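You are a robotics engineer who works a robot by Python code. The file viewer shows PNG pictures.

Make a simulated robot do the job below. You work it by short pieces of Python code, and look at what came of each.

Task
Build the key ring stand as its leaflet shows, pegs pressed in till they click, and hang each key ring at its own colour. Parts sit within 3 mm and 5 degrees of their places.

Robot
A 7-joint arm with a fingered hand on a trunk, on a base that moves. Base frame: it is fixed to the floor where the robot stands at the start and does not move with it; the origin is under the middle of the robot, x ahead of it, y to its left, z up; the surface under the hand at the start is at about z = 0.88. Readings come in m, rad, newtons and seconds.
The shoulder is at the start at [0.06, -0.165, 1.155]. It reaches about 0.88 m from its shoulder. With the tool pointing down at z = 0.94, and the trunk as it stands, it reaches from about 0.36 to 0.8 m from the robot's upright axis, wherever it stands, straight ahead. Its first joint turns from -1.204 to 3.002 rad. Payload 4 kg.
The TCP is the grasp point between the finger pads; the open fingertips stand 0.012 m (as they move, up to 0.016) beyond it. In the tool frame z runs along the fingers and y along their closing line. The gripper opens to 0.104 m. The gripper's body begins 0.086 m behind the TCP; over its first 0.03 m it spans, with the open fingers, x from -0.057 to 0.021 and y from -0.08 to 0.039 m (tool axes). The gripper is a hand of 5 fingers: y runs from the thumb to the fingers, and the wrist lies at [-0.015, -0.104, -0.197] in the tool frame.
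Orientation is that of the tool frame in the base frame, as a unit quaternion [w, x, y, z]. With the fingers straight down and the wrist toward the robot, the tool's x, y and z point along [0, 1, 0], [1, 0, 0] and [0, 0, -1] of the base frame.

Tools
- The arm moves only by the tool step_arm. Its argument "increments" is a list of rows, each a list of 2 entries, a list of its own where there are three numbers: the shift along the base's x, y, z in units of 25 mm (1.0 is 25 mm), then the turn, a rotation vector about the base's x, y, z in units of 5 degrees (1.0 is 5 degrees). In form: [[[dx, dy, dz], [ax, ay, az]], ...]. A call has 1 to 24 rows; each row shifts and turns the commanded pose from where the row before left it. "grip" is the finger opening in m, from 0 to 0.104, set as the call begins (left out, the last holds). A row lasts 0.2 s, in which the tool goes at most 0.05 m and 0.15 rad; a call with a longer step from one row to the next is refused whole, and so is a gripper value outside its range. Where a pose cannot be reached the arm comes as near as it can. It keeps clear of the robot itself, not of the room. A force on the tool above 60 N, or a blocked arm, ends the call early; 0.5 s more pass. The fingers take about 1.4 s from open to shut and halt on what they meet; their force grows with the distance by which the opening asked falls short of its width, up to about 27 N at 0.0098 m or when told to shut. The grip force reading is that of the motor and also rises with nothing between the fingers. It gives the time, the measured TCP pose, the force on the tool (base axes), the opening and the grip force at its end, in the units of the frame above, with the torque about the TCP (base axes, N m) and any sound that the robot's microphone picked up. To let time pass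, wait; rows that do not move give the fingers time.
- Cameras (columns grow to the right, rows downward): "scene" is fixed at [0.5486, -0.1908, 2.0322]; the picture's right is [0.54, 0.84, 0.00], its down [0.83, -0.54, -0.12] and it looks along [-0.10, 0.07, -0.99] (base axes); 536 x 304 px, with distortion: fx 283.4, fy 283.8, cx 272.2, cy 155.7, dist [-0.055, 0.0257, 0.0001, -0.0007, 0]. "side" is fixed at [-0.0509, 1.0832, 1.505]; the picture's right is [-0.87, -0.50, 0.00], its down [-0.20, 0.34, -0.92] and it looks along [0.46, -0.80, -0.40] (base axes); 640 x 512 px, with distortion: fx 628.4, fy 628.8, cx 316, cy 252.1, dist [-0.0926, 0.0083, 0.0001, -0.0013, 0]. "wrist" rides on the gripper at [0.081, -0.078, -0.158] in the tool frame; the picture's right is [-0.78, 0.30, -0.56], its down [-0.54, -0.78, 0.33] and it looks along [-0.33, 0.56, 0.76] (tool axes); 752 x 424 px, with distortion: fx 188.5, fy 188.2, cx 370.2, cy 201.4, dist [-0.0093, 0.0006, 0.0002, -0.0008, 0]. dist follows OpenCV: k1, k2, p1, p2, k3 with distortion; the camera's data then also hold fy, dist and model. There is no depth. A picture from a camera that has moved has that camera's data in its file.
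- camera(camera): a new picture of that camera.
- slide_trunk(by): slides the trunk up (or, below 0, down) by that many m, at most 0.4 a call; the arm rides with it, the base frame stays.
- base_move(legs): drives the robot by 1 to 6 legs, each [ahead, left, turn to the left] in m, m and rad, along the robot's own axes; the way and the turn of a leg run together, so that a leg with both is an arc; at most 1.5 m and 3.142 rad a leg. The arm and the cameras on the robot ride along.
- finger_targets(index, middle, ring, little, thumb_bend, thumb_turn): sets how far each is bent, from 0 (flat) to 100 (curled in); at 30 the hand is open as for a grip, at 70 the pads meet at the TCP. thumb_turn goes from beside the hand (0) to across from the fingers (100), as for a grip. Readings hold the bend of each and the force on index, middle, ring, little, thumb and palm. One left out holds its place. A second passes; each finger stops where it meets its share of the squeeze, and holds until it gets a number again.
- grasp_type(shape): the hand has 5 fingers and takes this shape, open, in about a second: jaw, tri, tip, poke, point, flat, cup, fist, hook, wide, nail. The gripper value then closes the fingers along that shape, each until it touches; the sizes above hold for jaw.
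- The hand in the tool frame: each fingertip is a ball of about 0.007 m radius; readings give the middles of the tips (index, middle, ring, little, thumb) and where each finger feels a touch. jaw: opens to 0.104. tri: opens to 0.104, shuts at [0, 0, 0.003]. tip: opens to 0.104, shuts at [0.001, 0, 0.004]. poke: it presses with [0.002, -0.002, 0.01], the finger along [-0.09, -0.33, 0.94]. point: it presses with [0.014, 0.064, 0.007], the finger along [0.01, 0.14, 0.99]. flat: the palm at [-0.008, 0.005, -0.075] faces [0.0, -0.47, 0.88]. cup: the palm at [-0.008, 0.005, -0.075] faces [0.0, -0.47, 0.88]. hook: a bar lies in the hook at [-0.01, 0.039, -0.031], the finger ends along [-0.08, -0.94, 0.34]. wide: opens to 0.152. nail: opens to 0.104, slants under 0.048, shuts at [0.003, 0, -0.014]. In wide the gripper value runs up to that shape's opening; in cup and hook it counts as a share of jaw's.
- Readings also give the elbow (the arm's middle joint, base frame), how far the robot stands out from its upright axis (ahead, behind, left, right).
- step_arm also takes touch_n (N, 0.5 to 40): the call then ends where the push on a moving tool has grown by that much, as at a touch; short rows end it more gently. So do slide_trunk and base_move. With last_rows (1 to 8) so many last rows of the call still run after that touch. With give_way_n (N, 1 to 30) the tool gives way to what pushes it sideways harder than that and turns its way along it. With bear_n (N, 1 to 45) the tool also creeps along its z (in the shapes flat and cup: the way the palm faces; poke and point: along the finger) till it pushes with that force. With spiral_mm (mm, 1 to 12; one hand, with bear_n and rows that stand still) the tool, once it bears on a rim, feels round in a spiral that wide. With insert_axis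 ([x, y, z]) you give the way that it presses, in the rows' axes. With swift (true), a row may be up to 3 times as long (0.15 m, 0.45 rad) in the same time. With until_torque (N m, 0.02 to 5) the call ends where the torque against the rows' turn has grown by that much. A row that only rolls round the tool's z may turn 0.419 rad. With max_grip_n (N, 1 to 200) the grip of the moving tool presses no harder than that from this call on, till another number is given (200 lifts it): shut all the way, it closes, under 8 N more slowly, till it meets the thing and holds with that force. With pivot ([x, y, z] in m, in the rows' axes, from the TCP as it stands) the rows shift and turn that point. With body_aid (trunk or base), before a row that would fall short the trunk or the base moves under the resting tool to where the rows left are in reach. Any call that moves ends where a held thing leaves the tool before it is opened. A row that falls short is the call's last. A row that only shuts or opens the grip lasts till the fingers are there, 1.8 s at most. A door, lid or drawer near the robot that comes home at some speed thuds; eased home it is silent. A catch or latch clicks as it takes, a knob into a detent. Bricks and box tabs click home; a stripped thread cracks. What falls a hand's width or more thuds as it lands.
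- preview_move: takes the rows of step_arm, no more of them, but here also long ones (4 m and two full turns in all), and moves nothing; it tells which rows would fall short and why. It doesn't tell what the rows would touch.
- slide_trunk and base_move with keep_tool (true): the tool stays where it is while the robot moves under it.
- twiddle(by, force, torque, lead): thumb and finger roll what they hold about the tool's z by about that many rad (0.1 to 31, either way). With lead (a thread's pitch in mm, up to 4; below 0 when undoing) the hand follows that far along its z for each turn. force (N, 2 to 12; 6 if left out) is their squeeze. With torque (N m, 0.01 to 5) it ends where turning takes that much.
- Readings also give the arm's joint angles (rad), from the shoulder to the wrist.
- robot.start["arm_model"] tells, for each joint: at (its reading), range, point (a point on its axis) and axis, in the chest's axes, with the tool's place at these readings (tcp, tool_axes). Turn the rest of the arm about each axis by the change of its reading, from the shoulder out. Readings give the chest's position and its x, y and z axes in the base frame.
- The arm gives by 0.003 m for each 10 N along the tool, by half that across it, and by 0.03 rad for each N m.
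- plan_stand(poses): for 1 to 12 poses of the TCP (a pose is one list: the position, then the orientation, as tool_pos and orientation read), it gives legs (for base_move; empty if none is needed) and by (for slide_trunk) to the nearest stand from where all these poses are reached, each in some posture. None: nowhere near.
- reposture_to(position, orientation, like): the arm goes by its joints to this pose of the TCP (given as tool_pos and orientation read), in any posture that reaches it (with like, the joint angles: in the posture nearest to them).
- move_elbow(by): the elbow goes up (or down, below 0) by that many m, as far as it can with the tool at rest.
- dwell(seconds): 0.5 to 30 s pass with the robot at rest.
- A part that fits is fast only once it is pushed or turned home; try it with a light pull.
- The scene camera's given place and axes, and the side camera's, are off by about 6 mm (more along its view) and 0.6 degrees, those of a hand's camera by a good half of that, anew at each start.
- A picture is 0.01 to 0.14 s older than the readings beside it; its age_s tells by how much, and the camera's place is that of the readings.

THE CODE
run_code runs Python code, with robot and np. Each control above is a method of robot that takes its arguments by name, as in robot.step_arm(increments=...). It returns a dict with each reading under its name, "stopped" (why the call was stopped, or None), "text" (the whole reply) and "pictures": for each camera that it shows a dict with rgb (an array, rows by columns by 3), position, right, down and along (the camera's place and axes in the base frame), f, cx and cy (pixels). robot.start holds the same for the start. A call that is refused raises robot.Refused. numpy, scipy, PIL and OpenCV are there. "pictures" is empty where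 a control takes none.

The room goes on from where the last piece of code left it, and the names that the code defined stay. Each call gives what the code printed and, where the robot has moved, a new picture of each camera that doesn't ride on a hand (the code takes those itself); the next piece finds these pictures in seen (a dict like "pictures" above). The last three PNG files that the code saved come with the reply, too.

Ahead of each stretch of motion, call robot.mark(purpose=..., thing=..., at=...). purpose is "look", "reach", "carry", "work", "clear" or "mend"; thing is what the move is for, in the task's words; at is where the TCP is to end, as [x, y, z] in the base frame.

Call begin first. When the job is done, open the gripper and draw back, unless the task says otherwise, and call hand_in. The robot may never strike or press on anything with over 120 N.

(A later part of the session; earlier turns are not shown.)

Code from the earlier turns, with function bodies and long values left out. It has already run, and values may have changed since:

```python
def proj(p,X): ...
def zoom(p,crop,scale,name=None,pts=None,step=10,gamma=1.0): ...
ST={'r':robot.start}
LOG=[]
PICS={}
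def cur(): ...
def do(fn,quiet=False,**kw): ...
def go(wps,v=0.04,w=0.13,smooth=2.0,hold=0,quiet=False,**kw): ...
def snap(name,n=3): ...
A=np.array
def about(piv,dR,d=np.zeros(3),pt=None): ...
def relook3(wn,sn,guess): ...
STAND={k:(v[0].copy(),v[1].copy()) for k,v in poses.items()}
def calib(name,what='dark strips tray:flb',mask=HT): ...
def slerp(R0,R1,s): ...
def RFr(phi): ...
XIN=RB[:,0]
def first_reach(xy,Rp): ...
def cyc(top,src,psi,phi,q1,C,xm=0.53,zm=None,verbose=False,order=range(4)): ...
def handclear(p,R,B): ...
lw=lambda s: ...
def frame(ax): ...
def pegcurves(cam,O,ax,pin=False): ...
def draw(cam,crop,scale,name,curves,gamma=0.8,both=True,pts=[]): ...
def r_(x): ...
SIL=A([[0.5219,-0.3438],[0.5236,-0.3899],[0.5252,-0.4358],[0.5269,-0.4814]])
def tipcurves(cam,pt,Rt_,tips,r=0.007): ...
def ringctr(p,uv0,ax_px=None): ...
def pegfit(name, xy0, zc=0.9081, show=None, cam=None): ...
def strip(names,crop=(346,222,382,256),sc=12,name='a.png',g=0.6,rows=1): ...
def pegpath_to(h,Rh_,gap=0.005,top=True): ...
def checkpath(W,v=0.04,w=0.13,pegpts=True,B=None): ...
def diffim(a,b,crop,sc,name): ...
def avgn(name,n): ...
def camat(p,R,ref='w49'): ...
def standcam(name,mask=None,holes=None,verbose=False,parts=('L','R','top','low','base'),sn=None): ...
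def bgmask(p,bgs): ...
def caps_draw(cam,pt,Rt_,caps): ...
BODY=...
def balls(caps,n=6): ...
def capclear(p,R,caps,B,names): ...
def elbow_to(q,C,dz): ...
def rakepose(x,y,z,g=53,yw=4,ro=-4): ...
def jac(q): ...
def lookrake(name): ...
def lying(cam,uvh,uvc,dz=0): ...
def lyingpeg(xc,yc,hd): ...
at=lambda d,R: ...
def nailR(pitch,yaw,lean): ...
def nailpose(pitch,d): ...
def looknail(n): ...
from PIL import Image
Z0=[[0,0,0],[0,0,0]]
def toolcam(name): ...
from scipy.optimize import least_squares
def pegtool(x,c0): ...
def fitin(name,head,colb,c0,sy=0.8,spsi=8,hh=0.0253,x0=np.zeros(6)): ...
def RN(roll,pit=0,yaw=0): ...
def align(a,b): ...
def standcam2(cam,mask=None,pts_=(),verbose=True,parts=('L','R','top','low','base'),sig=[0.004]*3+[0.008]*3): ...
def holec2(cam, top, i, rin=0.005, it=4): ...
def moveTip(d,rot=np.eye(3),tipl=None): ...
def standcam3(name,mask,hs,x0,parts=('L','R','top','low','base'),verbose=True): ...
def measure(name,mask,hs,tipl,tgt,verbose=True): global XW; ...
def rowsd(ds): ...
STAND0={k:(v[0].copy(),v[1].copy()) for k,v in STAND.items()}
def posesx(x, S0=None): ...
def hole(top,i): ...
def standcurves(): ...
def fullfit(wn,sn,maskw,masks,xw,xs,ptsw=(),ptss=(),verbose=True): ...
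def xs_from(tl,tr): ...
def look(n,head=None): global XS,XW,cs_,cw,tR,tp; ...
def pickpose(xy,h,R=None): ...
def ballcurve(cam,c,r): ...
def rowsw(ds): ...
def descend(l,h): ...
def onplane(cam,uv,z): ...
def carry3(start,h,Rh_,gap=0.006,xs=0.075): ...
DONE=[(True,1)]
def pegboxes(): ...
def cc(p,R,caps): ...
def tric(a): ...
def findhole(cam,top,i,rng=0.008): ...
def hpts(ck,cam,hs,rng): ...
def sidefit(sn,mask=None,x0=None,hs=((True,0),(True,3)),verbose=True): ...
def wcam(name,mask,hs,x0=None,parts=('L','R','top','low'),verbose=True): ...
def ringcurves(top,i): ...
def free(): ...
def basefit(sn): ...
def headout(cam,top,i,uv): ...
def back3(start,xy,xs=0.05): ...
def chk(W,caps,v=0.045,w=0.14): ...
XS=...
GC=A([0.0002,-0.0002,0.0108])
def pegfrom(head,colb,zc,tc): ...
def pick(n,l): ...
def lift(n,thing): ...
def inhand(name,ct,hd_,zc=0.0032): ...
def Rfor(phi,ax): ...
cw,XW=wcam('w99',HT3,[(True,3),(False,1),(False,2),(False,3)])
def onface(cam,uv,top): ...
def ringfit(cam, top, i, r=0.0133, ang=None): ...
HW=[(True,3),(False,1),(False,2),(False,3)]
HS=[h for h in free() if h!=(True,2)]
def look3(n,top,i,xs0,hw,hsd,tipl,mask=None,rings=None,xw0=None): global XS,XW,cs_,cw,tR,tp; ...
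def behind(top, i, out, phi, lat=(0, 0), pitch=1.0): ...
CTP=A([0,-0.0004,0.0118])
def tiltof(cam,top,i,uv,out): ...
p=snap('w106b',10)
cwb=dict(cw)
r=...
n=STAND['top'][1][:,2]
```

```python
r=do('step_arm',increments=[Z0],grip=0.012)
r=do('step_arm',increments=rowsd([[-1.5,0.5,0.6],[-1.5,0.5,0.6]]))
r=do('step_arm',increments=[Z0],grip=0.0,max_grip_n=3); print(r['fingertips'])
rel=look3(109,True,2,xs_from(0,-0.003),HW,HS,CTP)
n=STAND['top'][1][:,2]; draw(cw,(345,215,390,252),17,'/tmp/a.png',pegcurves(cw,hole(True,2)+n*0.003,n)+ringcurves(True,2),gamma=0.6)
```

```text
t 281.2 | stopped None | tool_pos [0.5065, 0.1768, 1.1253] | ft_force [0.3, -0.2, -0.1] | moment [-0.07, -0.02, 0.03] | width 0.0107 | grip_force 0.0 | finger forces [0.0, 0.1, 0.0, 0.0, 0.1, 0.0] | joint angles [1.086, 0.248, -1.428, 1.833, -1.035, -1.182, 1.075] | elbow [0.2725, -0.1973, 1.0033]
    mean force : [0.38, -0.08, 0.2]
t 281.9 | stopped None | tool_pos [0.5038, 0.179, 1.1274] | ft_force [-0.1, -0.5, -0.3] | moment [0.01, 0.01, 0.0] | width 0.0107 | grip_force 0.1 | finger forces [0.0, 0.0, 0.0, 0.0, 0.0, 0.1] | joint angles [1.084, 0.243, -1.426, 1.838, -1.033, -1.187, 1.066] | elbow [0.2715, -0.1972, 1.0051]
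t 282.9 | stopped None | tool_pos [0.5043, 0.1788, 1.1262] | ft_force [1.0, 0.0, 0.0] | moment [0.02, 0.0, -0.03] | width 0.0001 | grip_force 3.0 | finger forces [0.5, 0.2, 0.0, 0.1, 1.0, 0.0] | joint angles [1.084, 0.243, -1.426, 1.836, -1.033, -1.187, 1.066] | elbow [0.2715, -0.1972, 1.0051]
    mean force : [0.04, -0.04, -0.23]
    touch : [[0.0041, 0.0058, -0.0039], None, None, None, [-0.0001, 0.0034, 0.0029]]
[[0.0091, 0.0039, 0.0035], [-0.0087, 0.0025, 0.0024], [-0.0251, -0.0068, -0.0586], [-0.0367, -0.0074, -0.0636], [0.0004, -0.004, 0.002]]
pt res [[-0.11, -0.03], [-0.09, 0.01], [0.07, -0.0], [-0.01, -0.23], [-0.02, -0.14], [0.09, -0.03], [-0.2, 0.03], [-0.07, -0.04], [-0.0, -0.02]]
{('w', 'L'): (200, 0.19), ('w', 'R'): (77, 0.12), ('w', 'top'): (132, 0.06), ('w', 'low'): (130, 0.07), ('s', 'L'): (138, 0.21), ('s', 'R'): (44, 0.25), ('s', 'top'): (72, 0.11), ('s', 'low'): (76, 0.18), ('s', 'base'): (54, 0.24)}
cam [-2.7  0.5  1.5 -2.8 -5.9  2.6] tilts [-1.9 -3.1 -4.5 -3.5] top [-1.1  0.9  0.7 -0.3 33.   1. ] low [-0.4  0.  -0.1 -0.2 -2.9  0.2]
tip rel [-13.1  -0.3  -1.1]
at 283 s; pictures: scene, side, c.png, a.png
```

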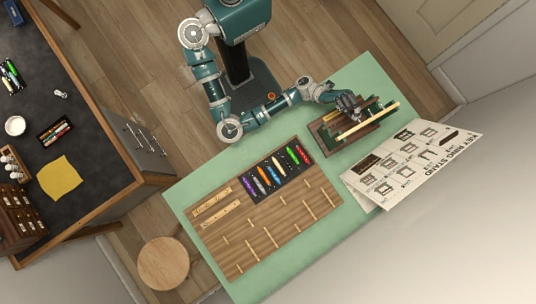

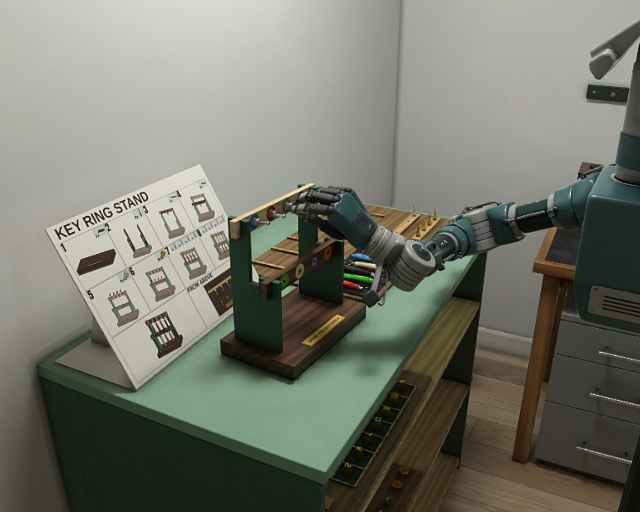

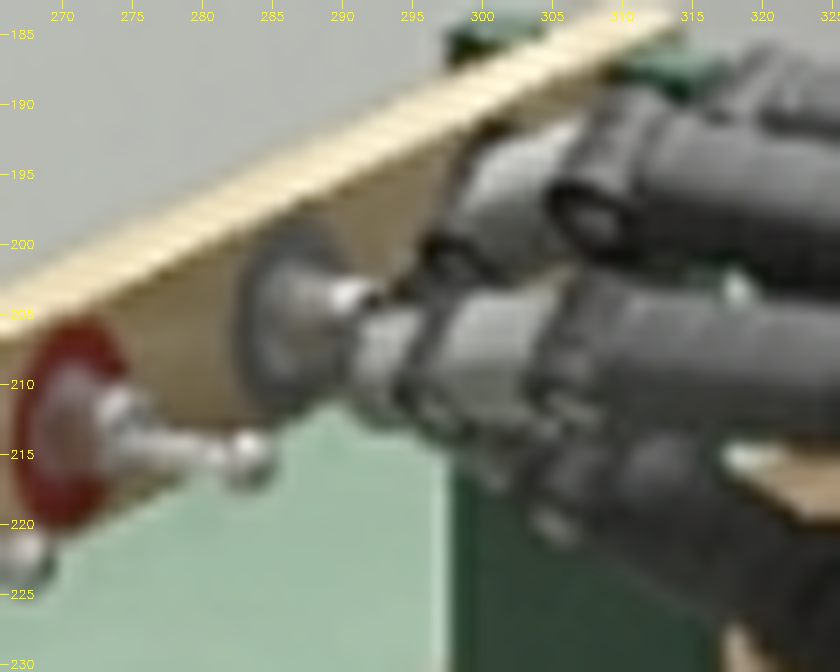

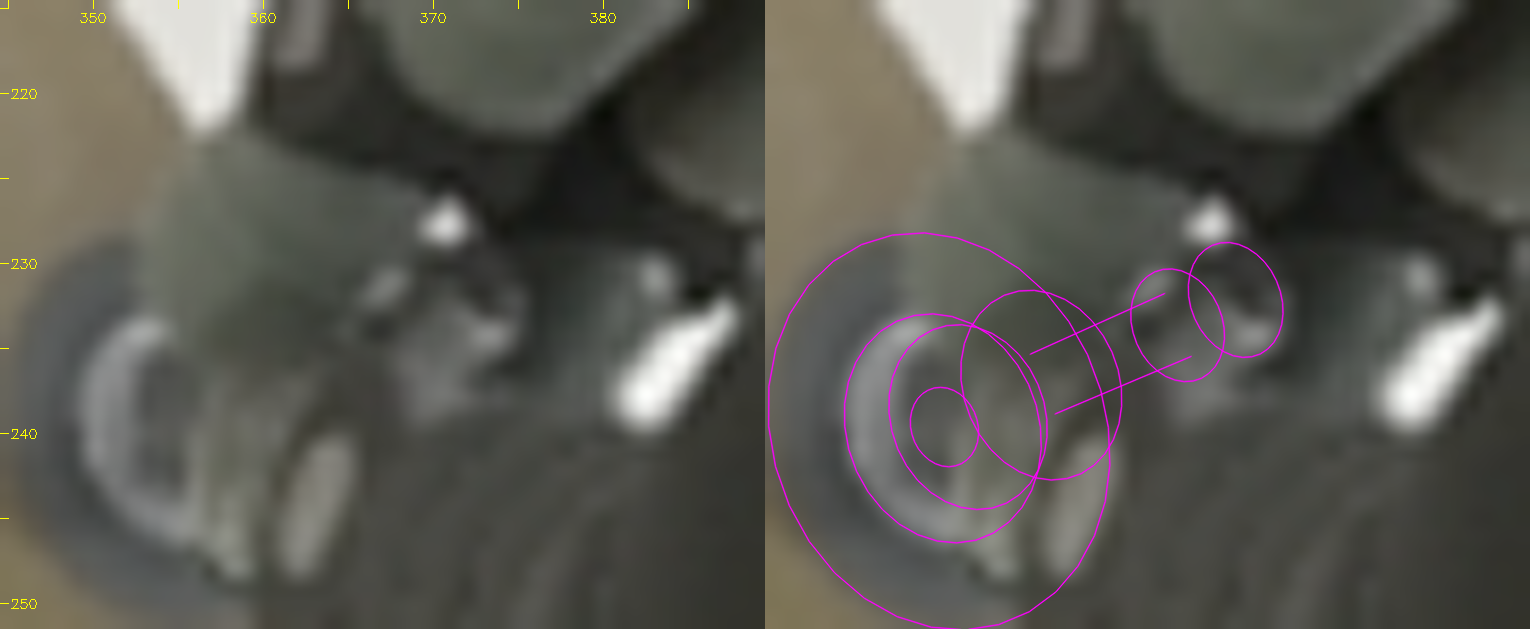

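```python
robot.mark(purpose='work',thing='silver peg',at=[float(x) for x in np.round(cur()[0]+XIN*0.021,4)])
r=do('step_arm',increments=rowsd([[2.5,0,0],[3.2,0,0],[3.2,0,0],[3,0,0],[2.2,0,-0.2],[1.8,0,-0.2],[1.5,0,-0.2],[1.3,0,-0.2],[1.2,0,0],[1.0,0,0]]+[[0,0,0]]*2),touch_n=9)
print('heard',r.get('heard'),r['fingertips'])
rel=look3(110,True,2,xs_from(0.036,0.036),HW,HS,CTP)
n=STAND['top'][1][:,2]; draw(cw,(345,215,390,252),17,'/tmp/a.png',pegcurves(cw,hole(True,2),n)+ringcurves(True,2),gamma=0.6)
```

```text
t 285.4 | stopped None | tool_pos [0.5208, 0.1798, 1.1261] | ft_force [-7.3, -0.1, -0.6] | moment [0.01, 0.0, 0.0] | width 0.0001 | grip_force 2.7 | finger forces [3.1, 3.7, 0.1, 0.1, 4.1, 0.0] | joint angles [1.105, 0.239, -1.428, 1.775, -1.035, -1.155, 1.121] | elbow [0.2768, -0.1927, 1.0076]
    mean force : [-7.66, 0.05, 0.19]
    touch : [[0.0044, 0.0055, 0.0108], [-0.0052, 0.0043, 0.0065], None, None, [-0.0015, 0.001, 0.0065]]
    heard : snap
heard snap [[0.0091, 0.0039, 0.0035], [-0.0096, 0.0021, 0.0016], [-0.0249, -0.0066, -0.0616], [-0.0369, -0.0083, -0.0661], [-0.0003, -0.003, 0.0018]]
pt res [[-0.07, -0.13], [-0.07, -0.02], [-0.04, -0.15], [0.23, -0.17], [-0.07, 0.1], [-0.2, 0.07], [0.09, -0.04], [-0.07, 0.14]]
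{('w', 'L'): (193, 0.32), ('w', 'R'): (72, 0.13), ('w', 'top'): (111, 0.07), ('w', 'low'): (121, 0.41), ('s', 'L'): (135, 0.19), ('s', 'R'): (39, 0.2), ('s', 'top'): (72, 0.11), ('s', 'low'): (72, 0.35), ('s', 'base'): (52, 0.25)}
cam [-1.6  0.9  2.3  0.1 -3.8 -2.3] tilts [ 36.   36.5 -12.9 -10.1] top [ 8.2  2.9  1.1  0.1 28.   1.2] low [  4.6   1.5   3.2   0.7 -32.8   0.3]
tip rel [-5.7 -0.9 -2.5]
at 285 s; pictures: scene, side, c.png, a.png
```

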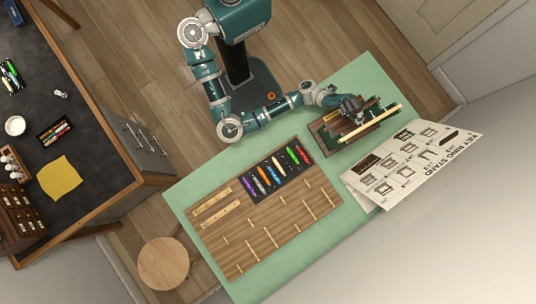

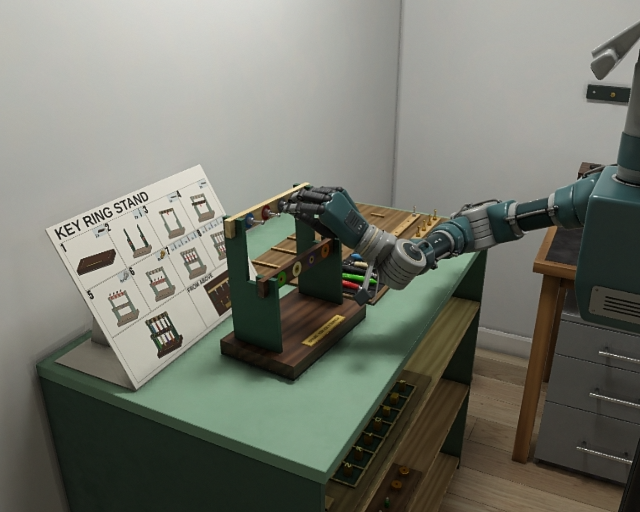

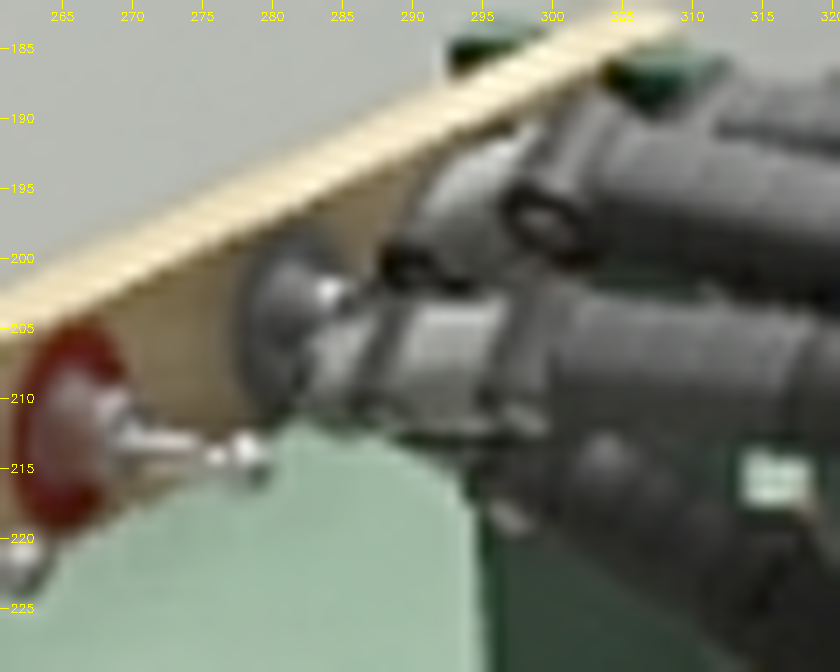

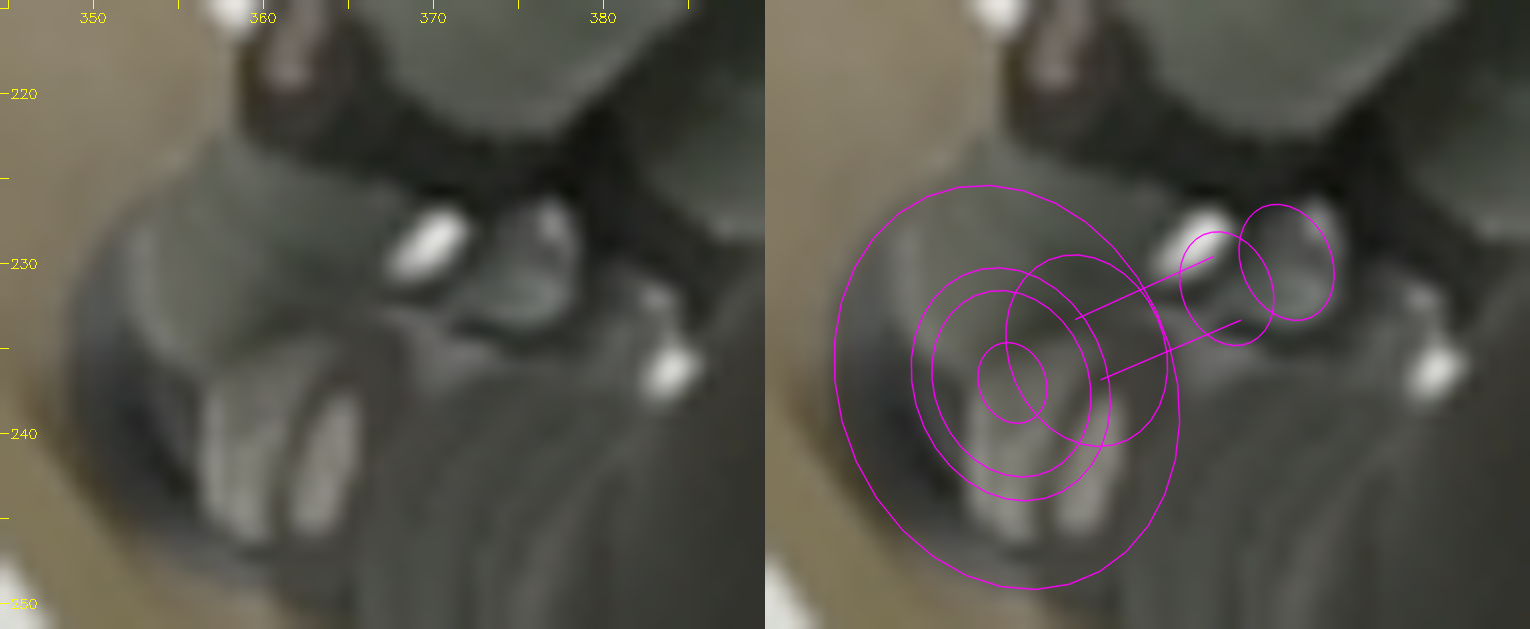

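```python
tiltof(cw,True,2,(374.7,229.8),0.0268)
DONE.append((True,2))
robot.mark(purpose='work',thing='silver peg',at=[float(x) for x in np.round(cur()[0]-XIN*0.017,4)])
r=do('step_arm',increments=rowsd([[-3,-0.3,0],[-4.5,-0.6,0],[-4.5,-0.6,0],[-3.5,-0.3,0],[-2,0,0]]+[[0,0,0]]*2))
robot.mark(purpose='clear',thing='silver peg',at=[float(x) for x in np.round(cur()[0]-XIN*0.03,4)])
r=do('step_arm',increments=[Z0],grip=0.02,max_grip_n=12)
rel=look3(111,True,2,xs_from(0,-0.003),HW,[h for h in free()],CTP,rings=[(True,0),(True,1)])
n=STAND['top'][1][:,2]; draw(cw,(345,215,390,252),17,'/tmp/a.png',pegcurves(cw,hole(True,2),n)+ringcurves(True,2),gamma=0.6)
draw(cw,(292,152,350,222),13,'/tmp/b.png',sum([ringcurves(True,i)+pegcurves(cw,hole(True,i),n) for i in (0,1)],[]),gamma=0.8)
```

```text
head offset y,z mm [-0.   1.4] tilt 3.0
t 286.9 | stopped None | tool_pos [0.5097, 0.1779, 1.1247] | ft_force [0.8, -1.0, 0.7] | moment [-0.02, 0.04, 0.0] | width 0.0001 | grip_force 2.8 | finger forces [2.0, 1.6, 0.1, 0.0, 0.7, 0.1] | joint angles [1.087, 0.246, -1.426, 1.827, -1.033, -1.18, 1.079] | elbow [0.2751, -0.1963, 1.0036]
    mean force : [0.96, -0.05, 0.09]
    touch : [[0.0043, 0.0062, 0.0079], [-0.0045, 0.0042, 0.0049], None, None, [-0.0002, 0.0031, 0.0033]]
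t 288.0 | stopped None | tool_pos [0.5082, 0.1782, 1.1256] | ft_force [-0.6, 0.0, 0.4] | moment [-0.02, -0.01, 0.01] | width 0.0196 | grip_force 0.0 | finger forces [0.0, 0.0, 0.1, 0.0, 0.0, 0.0] | joint angles [1.087, 0.246, -1.426, 1.827, -1.035, -1.18, 1.079] | elbow [0.2744, -0.1951, 1.0028]
    mean force : [0.51, -0.07, -0.45]
pt res [[-0.03, -0.01], [-0.05, 0.04], [0.01, -0.06], [-0.09, -0.14], [0.0, -0.03], [0.21, 0.0], [-0.09, -0.01], [-0.08, 0.02], [-0.1, -0.12]]
{('w', 'L'): (190, 0.23), ('w', 'R'): (86, 0.13), ('w', 'top'): (114, 0.06), ('w', 'low'): (130, 0.13), ('s', 'L'): (134, 0.18), ('s', 'R'): (39, 0.27), ('s', 'top'): (70, 0.13), ('s', 'low'): (74, 0.19), ('s', 'base'): (53, 0.24)}
cam [-2.   1.1  1.7 -0.6 -5.5 -1. ] tilts [-0.6 -3.8  1.3  3.4] top [ -0.9  -0.1   0.1   1.7 -19.2  -5.4] low [ -0.4  -0.7  -0.1   1.4 -12.   -0.4]
tip rel [-9.8 -0.5 -1.7]
at 288 s; pictures: scene, side, c.png, a.png, b.png
```

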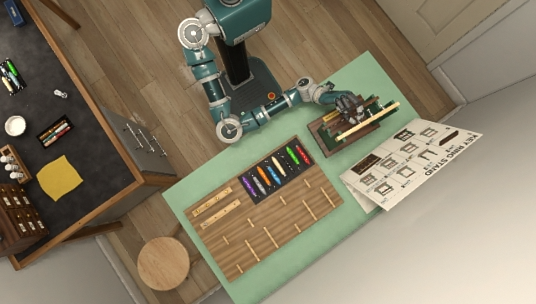

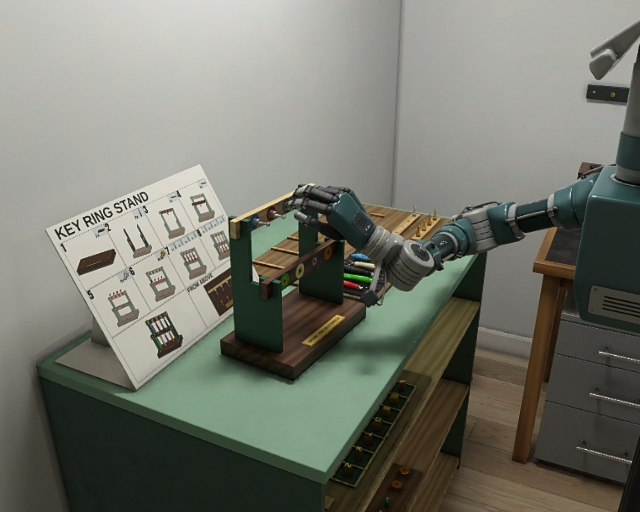

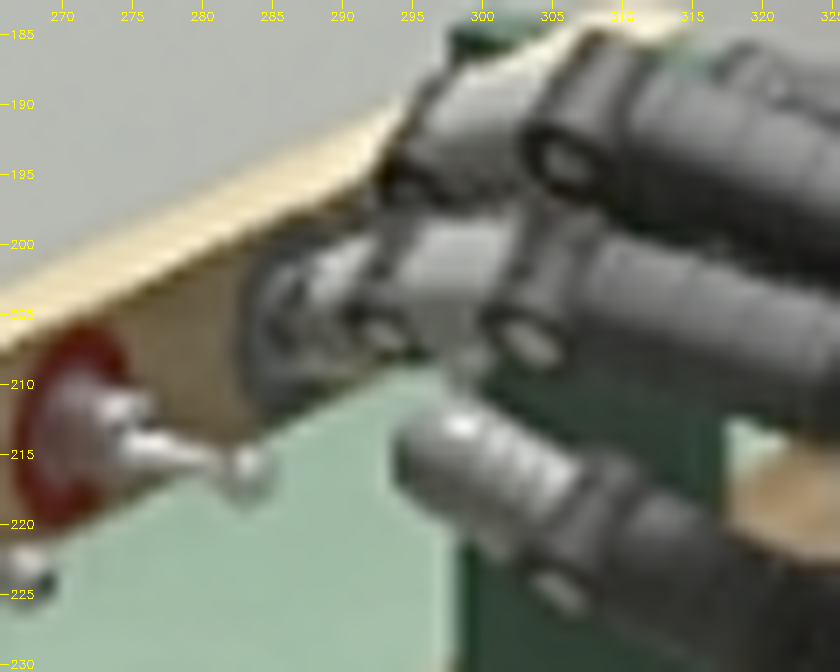

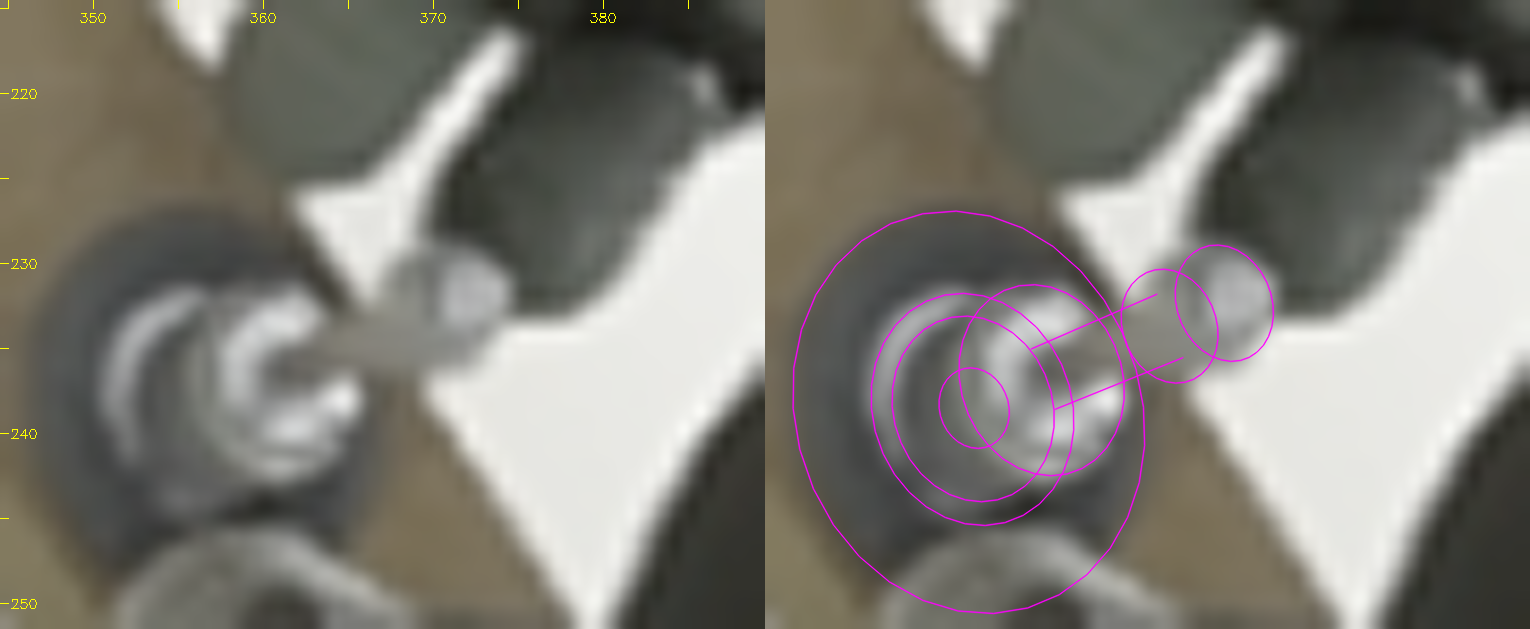

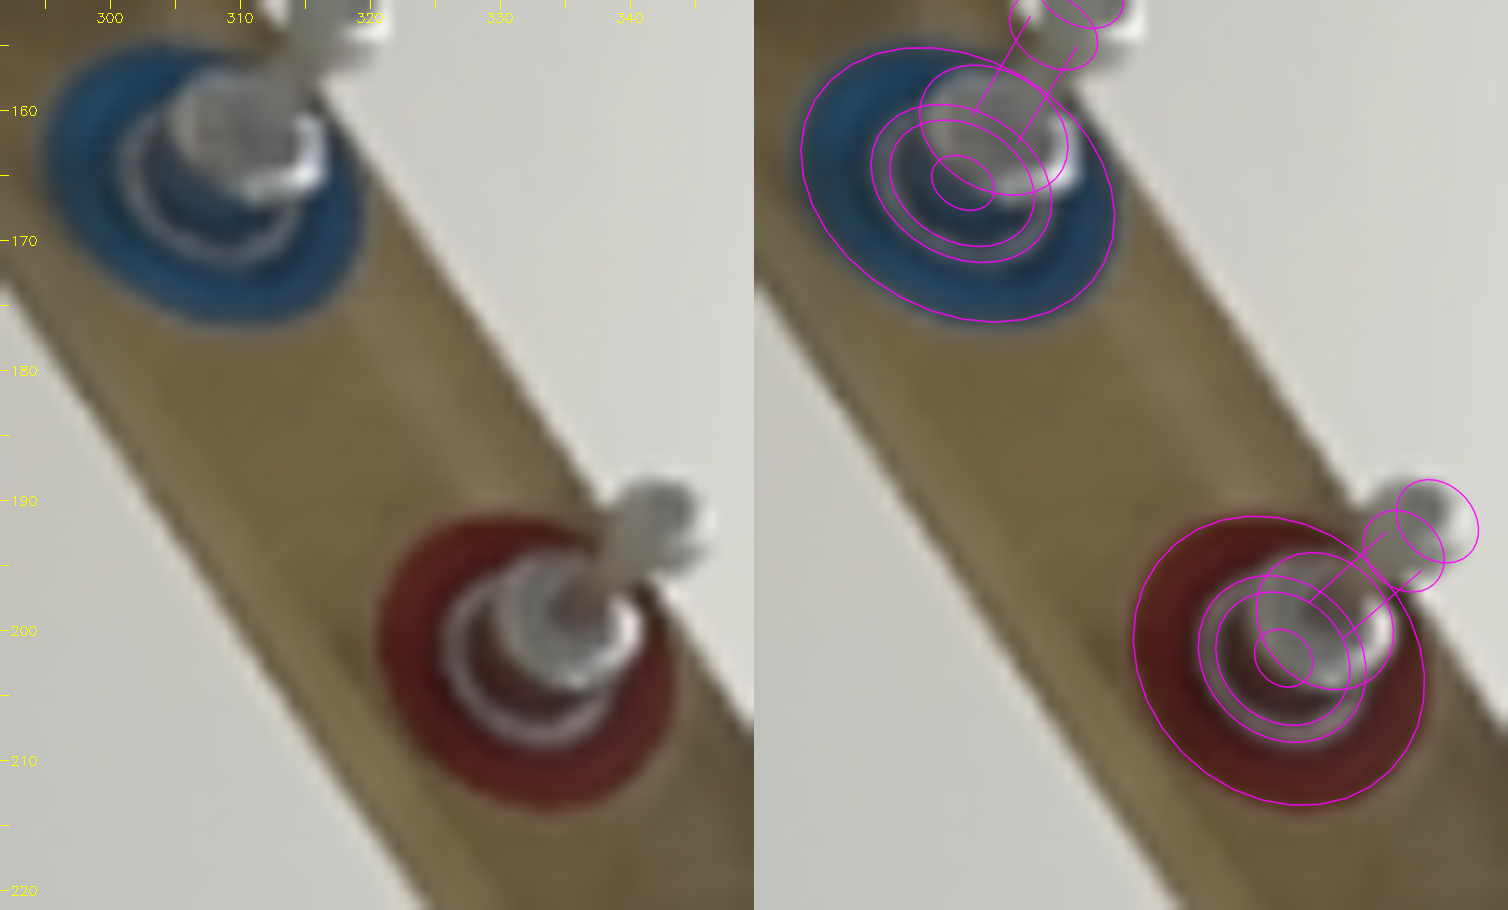

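```python
import inspect
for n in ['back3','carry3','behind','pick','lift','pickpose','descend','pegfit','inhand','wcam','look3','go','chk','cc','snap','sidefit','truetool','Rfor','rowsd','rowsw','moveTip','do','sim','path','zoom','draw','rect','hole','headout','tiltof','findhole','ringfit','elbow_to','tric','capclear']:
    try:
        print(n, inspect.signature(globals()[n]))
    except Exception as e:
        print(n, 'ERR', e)
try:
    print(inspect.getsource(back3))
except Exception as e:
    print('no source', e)
STAND.update(STAND0)
print(STAND0)
print(cur())
Wb=back3(cur(),SIL[3]+A([-0.0004,0.0008]))
for w in Wb: print(np.round(w[0],4), np.round(w[1][:,2],2), np.round(w[1][:,1],2))
print(chk(Wb,BODY+tric(0.0177)))
```

```text
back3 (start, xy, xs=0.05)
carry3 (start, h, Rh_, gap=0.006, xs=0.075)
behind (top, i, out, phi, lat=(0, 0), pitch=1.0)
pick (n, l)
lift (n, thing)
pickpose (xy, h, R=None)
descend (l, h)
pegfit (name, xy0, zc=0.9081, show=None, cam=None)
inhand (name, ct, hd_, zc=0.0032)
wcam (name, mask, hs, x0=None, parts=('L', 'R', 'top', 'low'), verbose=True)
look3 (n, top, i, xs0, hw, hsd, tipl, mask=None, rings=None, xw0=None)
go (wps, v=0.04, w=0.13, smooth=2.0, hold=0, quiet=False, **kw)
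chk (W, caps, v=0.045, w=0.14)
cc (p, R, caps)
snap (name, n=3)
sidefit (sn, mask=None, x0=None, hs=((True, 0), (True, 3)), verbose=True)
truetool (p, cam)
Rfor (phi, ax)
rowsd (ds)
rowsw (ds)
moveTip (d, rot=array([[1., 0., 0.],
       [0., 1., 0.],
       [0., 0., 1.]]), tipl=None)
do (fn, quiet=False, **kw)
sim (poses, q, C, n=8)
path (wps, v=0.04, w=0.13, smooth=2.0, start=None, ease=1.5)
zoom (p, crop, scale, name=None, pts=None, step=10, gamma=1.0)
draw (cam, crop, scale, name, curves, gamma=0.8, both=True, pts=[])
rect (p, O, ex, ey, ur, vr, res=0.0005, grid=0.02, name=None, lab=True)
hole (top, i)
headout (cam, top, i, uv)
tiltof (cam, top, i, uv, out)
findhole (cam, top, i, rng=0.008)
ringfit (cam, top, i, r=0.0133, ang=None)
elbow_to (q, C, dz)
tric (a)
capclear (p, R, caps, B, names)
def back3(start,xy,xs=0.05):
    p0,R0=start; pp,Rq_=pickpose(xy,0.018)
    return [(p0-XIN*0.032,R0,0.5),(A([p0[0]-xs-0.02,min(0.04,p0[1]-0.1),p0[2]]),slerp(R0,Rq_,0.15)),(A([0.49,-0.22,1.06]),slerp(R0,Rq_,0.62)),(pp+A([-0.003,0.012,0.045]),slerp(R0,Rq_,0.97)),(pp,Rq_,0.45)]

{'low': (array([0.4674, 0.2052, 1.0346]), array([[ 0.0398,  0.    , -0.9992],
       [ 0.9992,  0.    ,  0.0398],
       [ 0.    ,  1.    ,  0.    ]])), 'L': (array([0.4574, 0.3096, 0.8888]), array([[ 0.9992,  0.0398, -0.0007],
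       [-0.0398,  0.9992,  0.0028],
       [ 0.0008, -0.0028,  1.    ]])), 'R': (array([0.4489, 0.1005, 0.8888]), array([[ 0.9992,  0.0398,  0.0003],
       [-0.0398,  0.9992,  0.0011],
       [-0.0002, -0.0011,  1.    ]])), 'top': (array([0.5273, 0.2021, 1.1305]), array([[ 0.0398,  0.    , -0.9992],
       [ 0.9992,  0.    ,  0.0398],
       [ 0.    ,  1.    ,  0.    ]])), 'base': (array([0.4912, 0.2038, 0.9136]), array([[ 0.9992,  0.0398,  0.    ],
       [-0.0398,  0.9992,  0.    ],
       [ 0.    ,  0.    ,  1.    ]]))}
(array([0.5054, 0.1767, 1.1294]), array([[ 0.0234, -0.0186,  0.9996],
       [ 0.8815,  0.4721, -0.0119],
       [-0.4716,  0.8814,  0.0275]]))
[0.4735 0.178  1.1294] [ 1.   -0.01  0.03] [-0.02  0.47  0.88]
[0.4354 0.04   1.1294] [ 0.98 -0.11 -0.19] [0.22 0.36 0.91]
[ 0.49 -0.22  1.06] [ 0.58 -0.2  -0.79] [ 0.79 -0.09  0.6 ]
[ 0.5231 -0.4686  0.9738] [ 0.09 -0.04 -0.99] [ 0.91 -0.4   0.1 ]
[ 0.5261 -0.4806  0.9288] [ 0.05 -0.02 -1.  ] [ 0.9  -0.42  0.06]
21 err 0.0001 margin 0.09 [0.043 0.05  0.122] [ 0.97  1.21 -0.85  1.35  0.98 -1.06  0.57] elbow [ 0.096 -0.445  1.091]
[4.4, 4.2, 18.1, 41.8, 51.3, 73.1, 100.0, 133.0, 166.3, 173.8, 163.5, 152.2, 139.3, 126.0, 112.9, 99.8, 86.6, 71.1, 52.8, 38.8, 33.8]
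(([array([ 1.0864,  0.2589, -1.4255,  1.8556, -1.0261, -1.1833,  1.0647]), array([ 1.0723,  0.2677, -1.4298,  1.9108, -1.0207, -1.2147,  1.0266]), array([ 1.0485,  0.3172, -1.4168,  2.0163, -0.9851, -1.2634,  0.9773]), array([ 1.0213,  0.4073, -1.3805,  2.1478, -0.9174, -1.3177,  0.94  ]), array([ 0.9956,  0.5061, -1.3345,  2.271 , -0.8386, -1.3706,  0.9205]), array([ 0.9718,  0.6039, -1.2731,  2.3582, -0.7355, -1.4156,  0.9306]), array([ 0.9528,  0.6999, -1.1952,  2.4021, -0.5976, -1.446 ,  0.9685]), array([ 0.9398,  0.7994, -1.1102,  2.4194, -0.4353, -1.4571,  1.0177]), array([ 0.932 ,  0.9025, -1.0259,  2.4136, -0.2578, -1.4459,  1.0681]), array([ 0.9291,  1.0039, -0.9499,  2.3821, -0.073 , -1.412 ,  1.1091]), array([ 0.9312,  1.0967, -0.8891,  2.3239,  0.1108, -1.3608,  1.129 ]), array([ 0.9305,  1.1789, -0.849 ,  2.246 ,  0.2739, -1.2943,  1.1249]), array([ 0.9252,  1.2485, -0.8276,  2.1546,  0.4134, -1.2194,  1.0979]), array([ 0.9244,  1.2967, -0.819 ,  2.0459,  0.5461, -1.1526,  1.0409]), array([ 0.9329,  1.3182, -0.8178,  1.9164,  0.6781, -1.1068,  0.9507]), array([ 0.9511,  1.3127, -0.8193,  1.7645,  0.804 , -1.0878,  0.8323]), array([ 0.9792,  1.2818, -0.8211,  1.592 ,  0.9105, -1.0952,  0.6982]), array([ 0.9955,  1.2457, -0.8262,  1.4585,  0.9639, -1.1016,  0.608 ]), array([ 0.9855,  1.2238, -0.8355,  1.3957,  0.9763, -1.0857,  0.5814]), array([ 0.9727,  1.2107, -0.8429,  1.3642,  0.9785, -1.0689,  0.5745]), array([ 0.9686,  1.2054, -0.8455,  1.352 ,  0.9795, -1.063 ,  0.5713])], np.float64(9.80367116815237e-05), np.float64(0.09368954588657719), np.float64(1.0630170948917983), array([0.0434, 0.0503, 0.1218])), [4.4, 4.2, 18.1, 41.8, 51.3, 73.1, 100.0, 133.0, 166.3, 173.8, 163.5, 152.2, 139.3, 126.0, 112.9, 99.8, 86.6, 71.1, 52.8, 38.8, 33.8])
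at 288 s; pictures: none, as the robot has not moved
```

```python
robot.mark(purpose='reach',thing='silver peg',at=[float(x) for x in Wb[-1][0]])
r=go(Wb,v=0.045,w=0.14)
snap('w112')
P,l=pegfit('w112',SIL[3])
print(P,l)
```

```text
t 292.7 | stopped None | tool_pos [0.5262, -0.4812, 0.9266] | ft_force [-0.5, -0.6, 0.6] | moment [-0.03, -0.03, 0.01] | width 0.0194 | grip_force 0.2 | finger forces [0.0, 0.0, 0.0, 0.0, 0.0, 0.0] | joint angles [0.939, 1.201, -0.812, 1.374, 0.956, -1.08, 0.59] | elbow [0.0931, -0.4459, 1.0905]
   err mm [-1.2 -2.  -1.9] deg [ 0.22  0.3  -0.35]
w112 peg [ 0.5262 -0.482   0.9081] in tool mm [ 1.13  0.   18.78] score 38.8 px [356.72 238.12]
[ 0.5262 -0.482   0.9081] [0.0011 0.     0.0188]
at 293 s; pictures: scene, side
```

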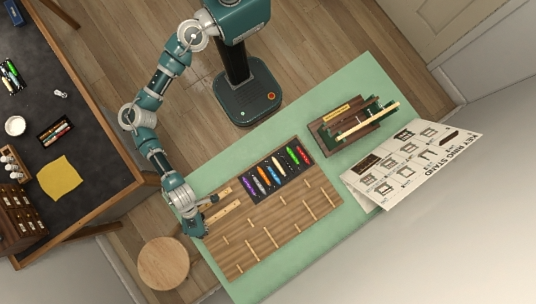

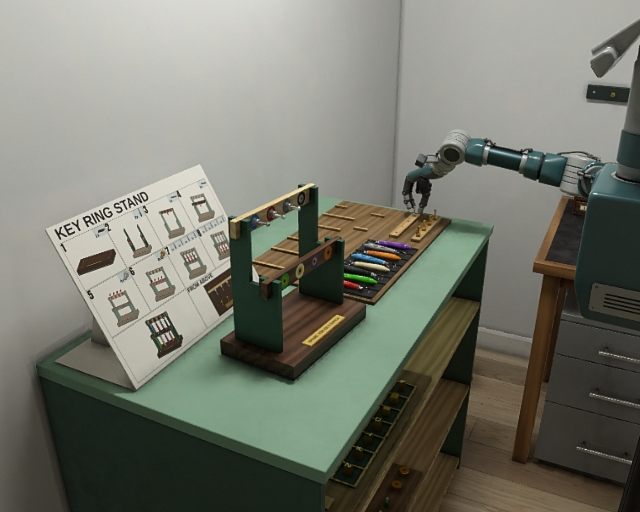

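```python
print(GC)
P,l=pegfit('w112',SIL[3],show='a.png')
```

```text
[ 0.0002 -0.0002  0.0108]
w112 peg [ 0.5262 -0.482   0.9081] in tool mm [ 1.13  0.   18.78] score 38.8 px [356.72 238.12]
at 293 s; pictures: a.png
```

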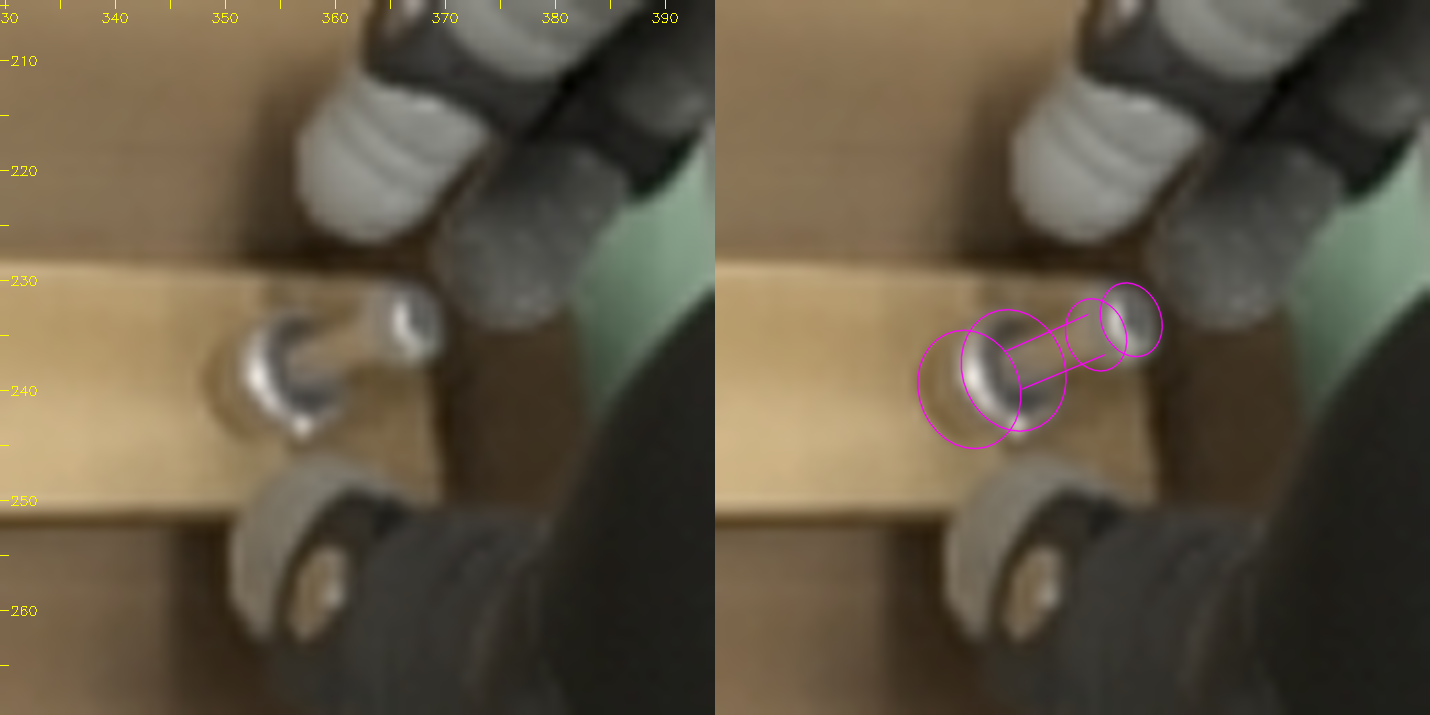

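```python
GC=A([0.0002,-0.0010,0.0108])
robot.mark(purpose='reach',thing='silver peg',at=[float(P[0]),float(P[1]),0.918])
r=pick(113,l)
if r is not None:
    print(r['fingertips'])
    snap('w114',4)
    a=zoom(PICS['w113'],(345,215,395,260),16,gamma=0.8,step=5); b=zoom(PICS['w114'],(345,215,395,260),16,gamma=0.8,step=5); Image.fromarray(np.hstack([a,b])).save('/tmp/a.png')
```

```text
t 294.9 | stopped stopped in row 8: the force on the tool changed by as much as was asked; the commanded pose now lies on the row's line, as far along as the tool got | tool_pos [0.529, -0.479, 0.9084] | ft_force [0.4, -0.4, 0.2] | moment [-0.01, 0.02, 0.02] | width 0.0194 | grip_force 0.0 | finger forces [0.0, 0.8, 0.0, 0.0, 0.0, 0.0] | joint angles [0.913, 1.187, -0.817, 1.358, 0.939, -1.047, 0.6] | elbow [0.0959, -0.4444, 1.0848]
    touch : [None, [-0.0125, 0.0154, 0.0121], None, None, None]
    stopped in row 8 : the force on the tool changed by as much as was asked; the commanded pose now lies on the row's line, as far along as the tool got
w113 peg [ 0.5267 -0.4807  0.9081] in tool mm [-0.9  -0.99  2.25] score 54.2 px [366.25 236.99]
t 295.4 | stopped None | tool_pos [0.5295, -0.4792, 0.9081] | ft_force [0.1, -0.7, 1.1] | moment [-0.02, -0.03, 0.01] | width 0.019 | grip_force 0.1 | finger forces [0.0, 1.4, 0.0, 0.0, 0.2, 0.0] | joint angles [0.913, 1.183, -0.817, 1.354, 0.937, -1.045, 0.6] | elbow [0.0987, -0.4452, 1.0847]
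    touch : [None, [-0.0136, 0.0144, 0.0105], None, None, None]
t 296.1 | stopped None | tool_pos [0.5294, -0.4786, 0.9089] | ft_force [-1.0, 0.3, 2.6] | moment [-0.07, 0.03, 0.02] | width 0.0049 | grip_force 0.6 | finger forces [0.6, 2.4, 0.0, 0.1, 3.8, 0.1] | joint angles [0.915, 1.183, -0.817, 1.353, 0.939, -1.047, 0.597] | elbow [0.0987, -0.4452, 1.0847]
    mean force : [-0.57, -0.17, 2.69]
    touch : [[0.0052, 0.0113, 0.0114], [-0.0101, 0.0069, 0.0086], None, None, [0.0011, -0.0111, 0.0093]]
[[0.0088, 0.0092, 0.0036], [-0.009, 0.011, 0.0039], [-0.0246, -0.0071, -0.0565], [-0.0355, -0.0074, -0.0627], [-0.0001, -0.0125, 0.0039]]
at 296 s; pictures: scene, side, a.png
```

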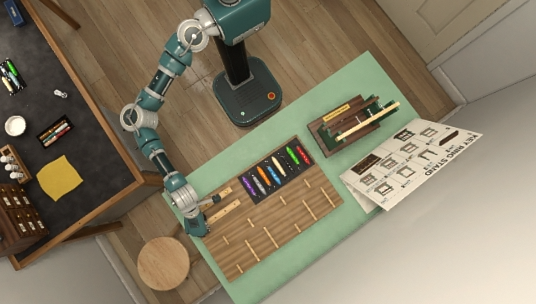

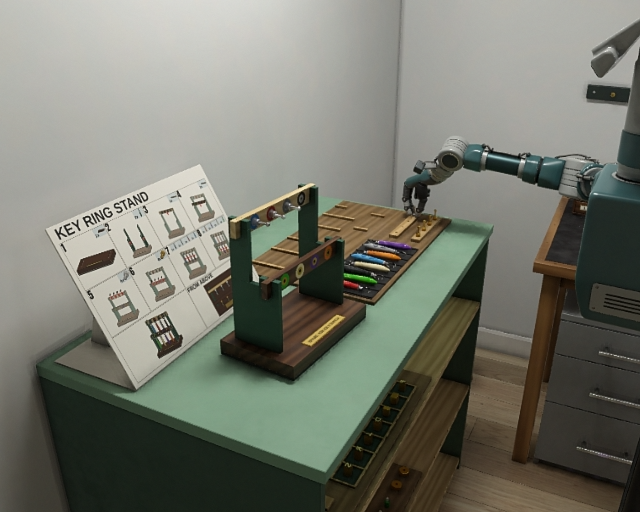

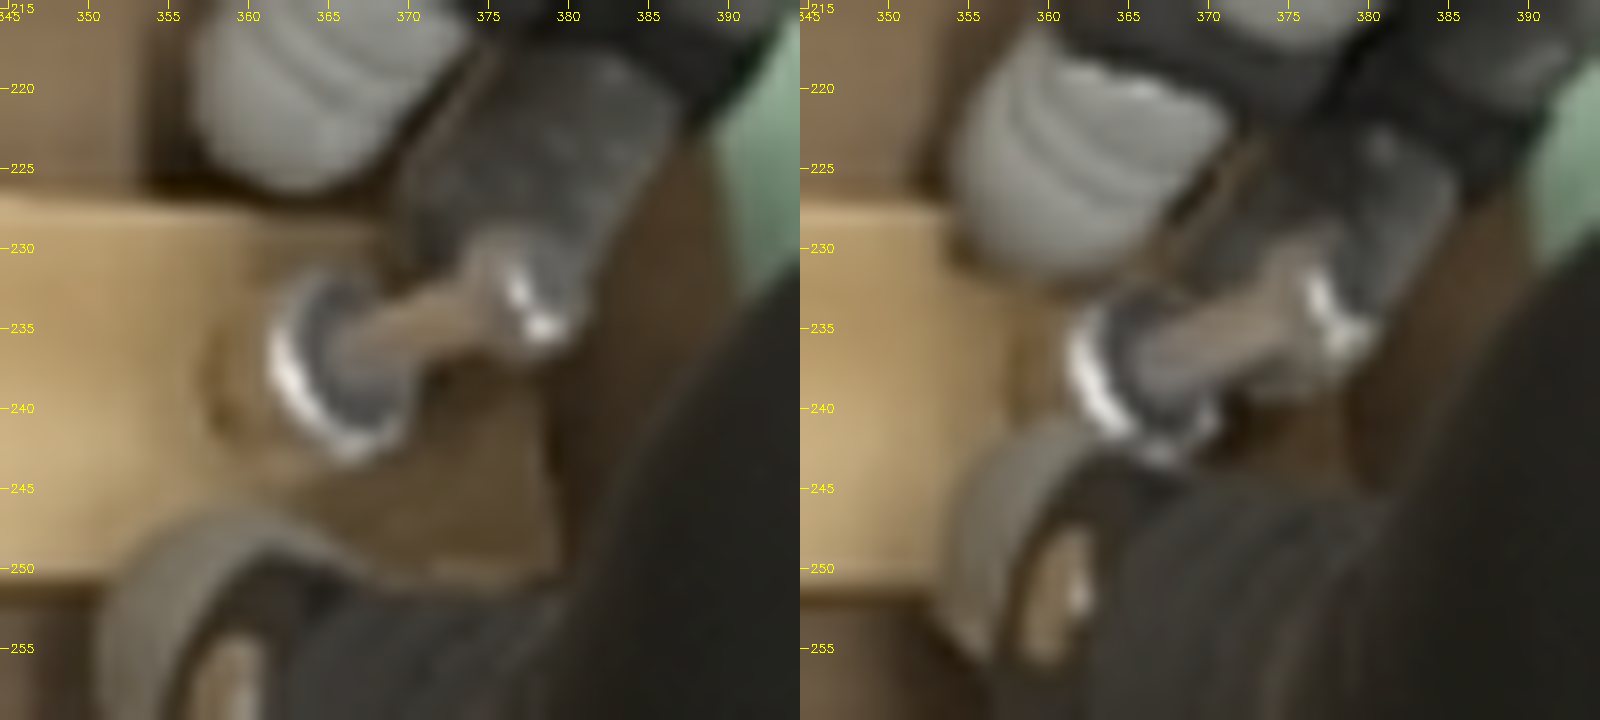

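```python
print(len(LOG), type(LOG[-1]))
def showlog(e):
    if isinstance(e,dict): r_=e
    else: r_=[x for x in e if isinstance(x,dict) and 'width' in x][0]
    return (r_.get('time',r_.get('t')), r_['width'], r_['grip_force'], r_['finger forces'] if 'finger forces' in r_ else r_.get('finger_forces'), np.round(r_['tool_pos'],4).tolist())
for e in LOG[-75:]:
    try:
        s=showlog(e)
        if s[-1][1]<-0.25: print(s)
    except Exception as ex: print('err',ex, type(e)); break
print(ST['r'].keys())
```

```text
142 <class 'tuple'>
(206.9, 0.0201, 0.0, [0.0, 0.1, 0.1, 0.1, 0.1, 0.0], [0.5236, -0.3899, 0.9273])
(209.6, 0.0199, 0.1, [0.1, 2.0, 0.0, 0.1, 0.0, 0.1], [0.5251, -0.3898, 0.9091])
(210.1, 0.0204, 0.0, [0.0, 1.9, 0.1, 0.0, 0.1, 0.0], [0.5248, -0.3896, 0.9095])
(211.0, 0.0015, 6.4, [0.7, 4.3, 0.1, 0.0, 3.7, 0.0], [0.5261, -0.3896, 0.9093])
(212.6, 0.0028, 10.7, [5.3, 4.7, 0.0, 0.1, 8.7, 0.0], [0.5268, -0.3904, 0.9223])
(243.5, 0.0201, 0.0, [0.1, 0.0, 0.0, 0.0, 0.1, 0.0], [0.5277, -0.435, 0.9259])
(246.3, 0.0189, 0.1, [0.0, 0.0, 0.0, 0.0, 0.0, 0.0], [0.5272, -0.4352, 0.9097])
(246.9, 0.0191, 0.0, [0.0, 0.0, 0.0, 0.0, 0.1, 0.0], [0.5277, -0.4338, 0.9107])
(248.8, 0.0048, 8.3, [3.2, 5.2, 0.1, 0.0, 5.8, 0.1], [0.5277, -0.4339, 0.9112])
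(250.1, 0.0024, 5.4, [2.8, 1.2, 0.0, 0.0, 3.6, 0.1], [0.5268, -0.4334, 0.9253])
(251.2, 0.0015, 8.1, [3.0, 2.4, 0.0, 0.0, 3.5, 0.1], [0.5265, -0.4341, 0.9182])
(252.4, 0.0189, 0.0, [0.0, 0.0, 0.1, 0.0, 0.0, 0.0], [0.5264, -0.4343, 0.9182])
(253.3, 0.0189, 0.2, [0.0, 0.1, 0.1, 0.0, 0.0, 0.0], [0.5187, -0.4306, 0.9175])
(255.5, 0.0188, 0.1, [0.0, 0.4, 0.0, 0.0, 0.0, 0.0], [0.523, -0.4352, 0.909])
(256.4, 0.0191, 0.1, [0.0, 1.2, 0.1, 0.0, 0.1, 0.0], [0.5234, -0.4345, 0.908])
(257.5, 0.0018, 11.9, [8.6, 2.7, 0.0, 0.1, 7.9, 0.1], [0.5238, -0.4338, 0.9102])
(259.1, 0.0011, 7.7, [6.8, 4.4, 0.0, 0.0, 6.7, 0.0], [0.524, -0.4315, 0.9221])
(292.7, 0.0194, 0.2, [0.0, 0.0, 0.0, 0.0, 0.0, 0.0], [0.5262, -0.4812, 0.9266])
(294.9, 0.0194, 0.0, [0.0, 0.8, 0.0, 0.0, 0.0, 0.0], [0.529, -0.479, 0.9084])
(295.4, 0.019, 0.1, [0.0, 1.4, 0.0, 0.0, 0.2, 0.0], [0.5295, -0.4792, 0.9081])
(296.1, 0.0049, 0.6, [0.6, 2.4, 0.0, 0.1, 3.8, 0.1], [0.5294, -0.4786, 0.9089])
dict_keys(['stopped', 'text', 't', 'tool_pos', 'orientation', 'ft_force', 'mean force', 'moment', 'width', 'grip_force', 'shape', 'bend', 'finger forces', 'fingertips', 'touch', 'joint angles', 'elbow', "joints allow a turn about the tool's z of", 'trunk travel left (down, up)', 'robot x, y, heading', 'stands out', 'chest position', 'chest axes', 'pictures'])
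at 296 s; pictures: none, as the robot has not moved
```

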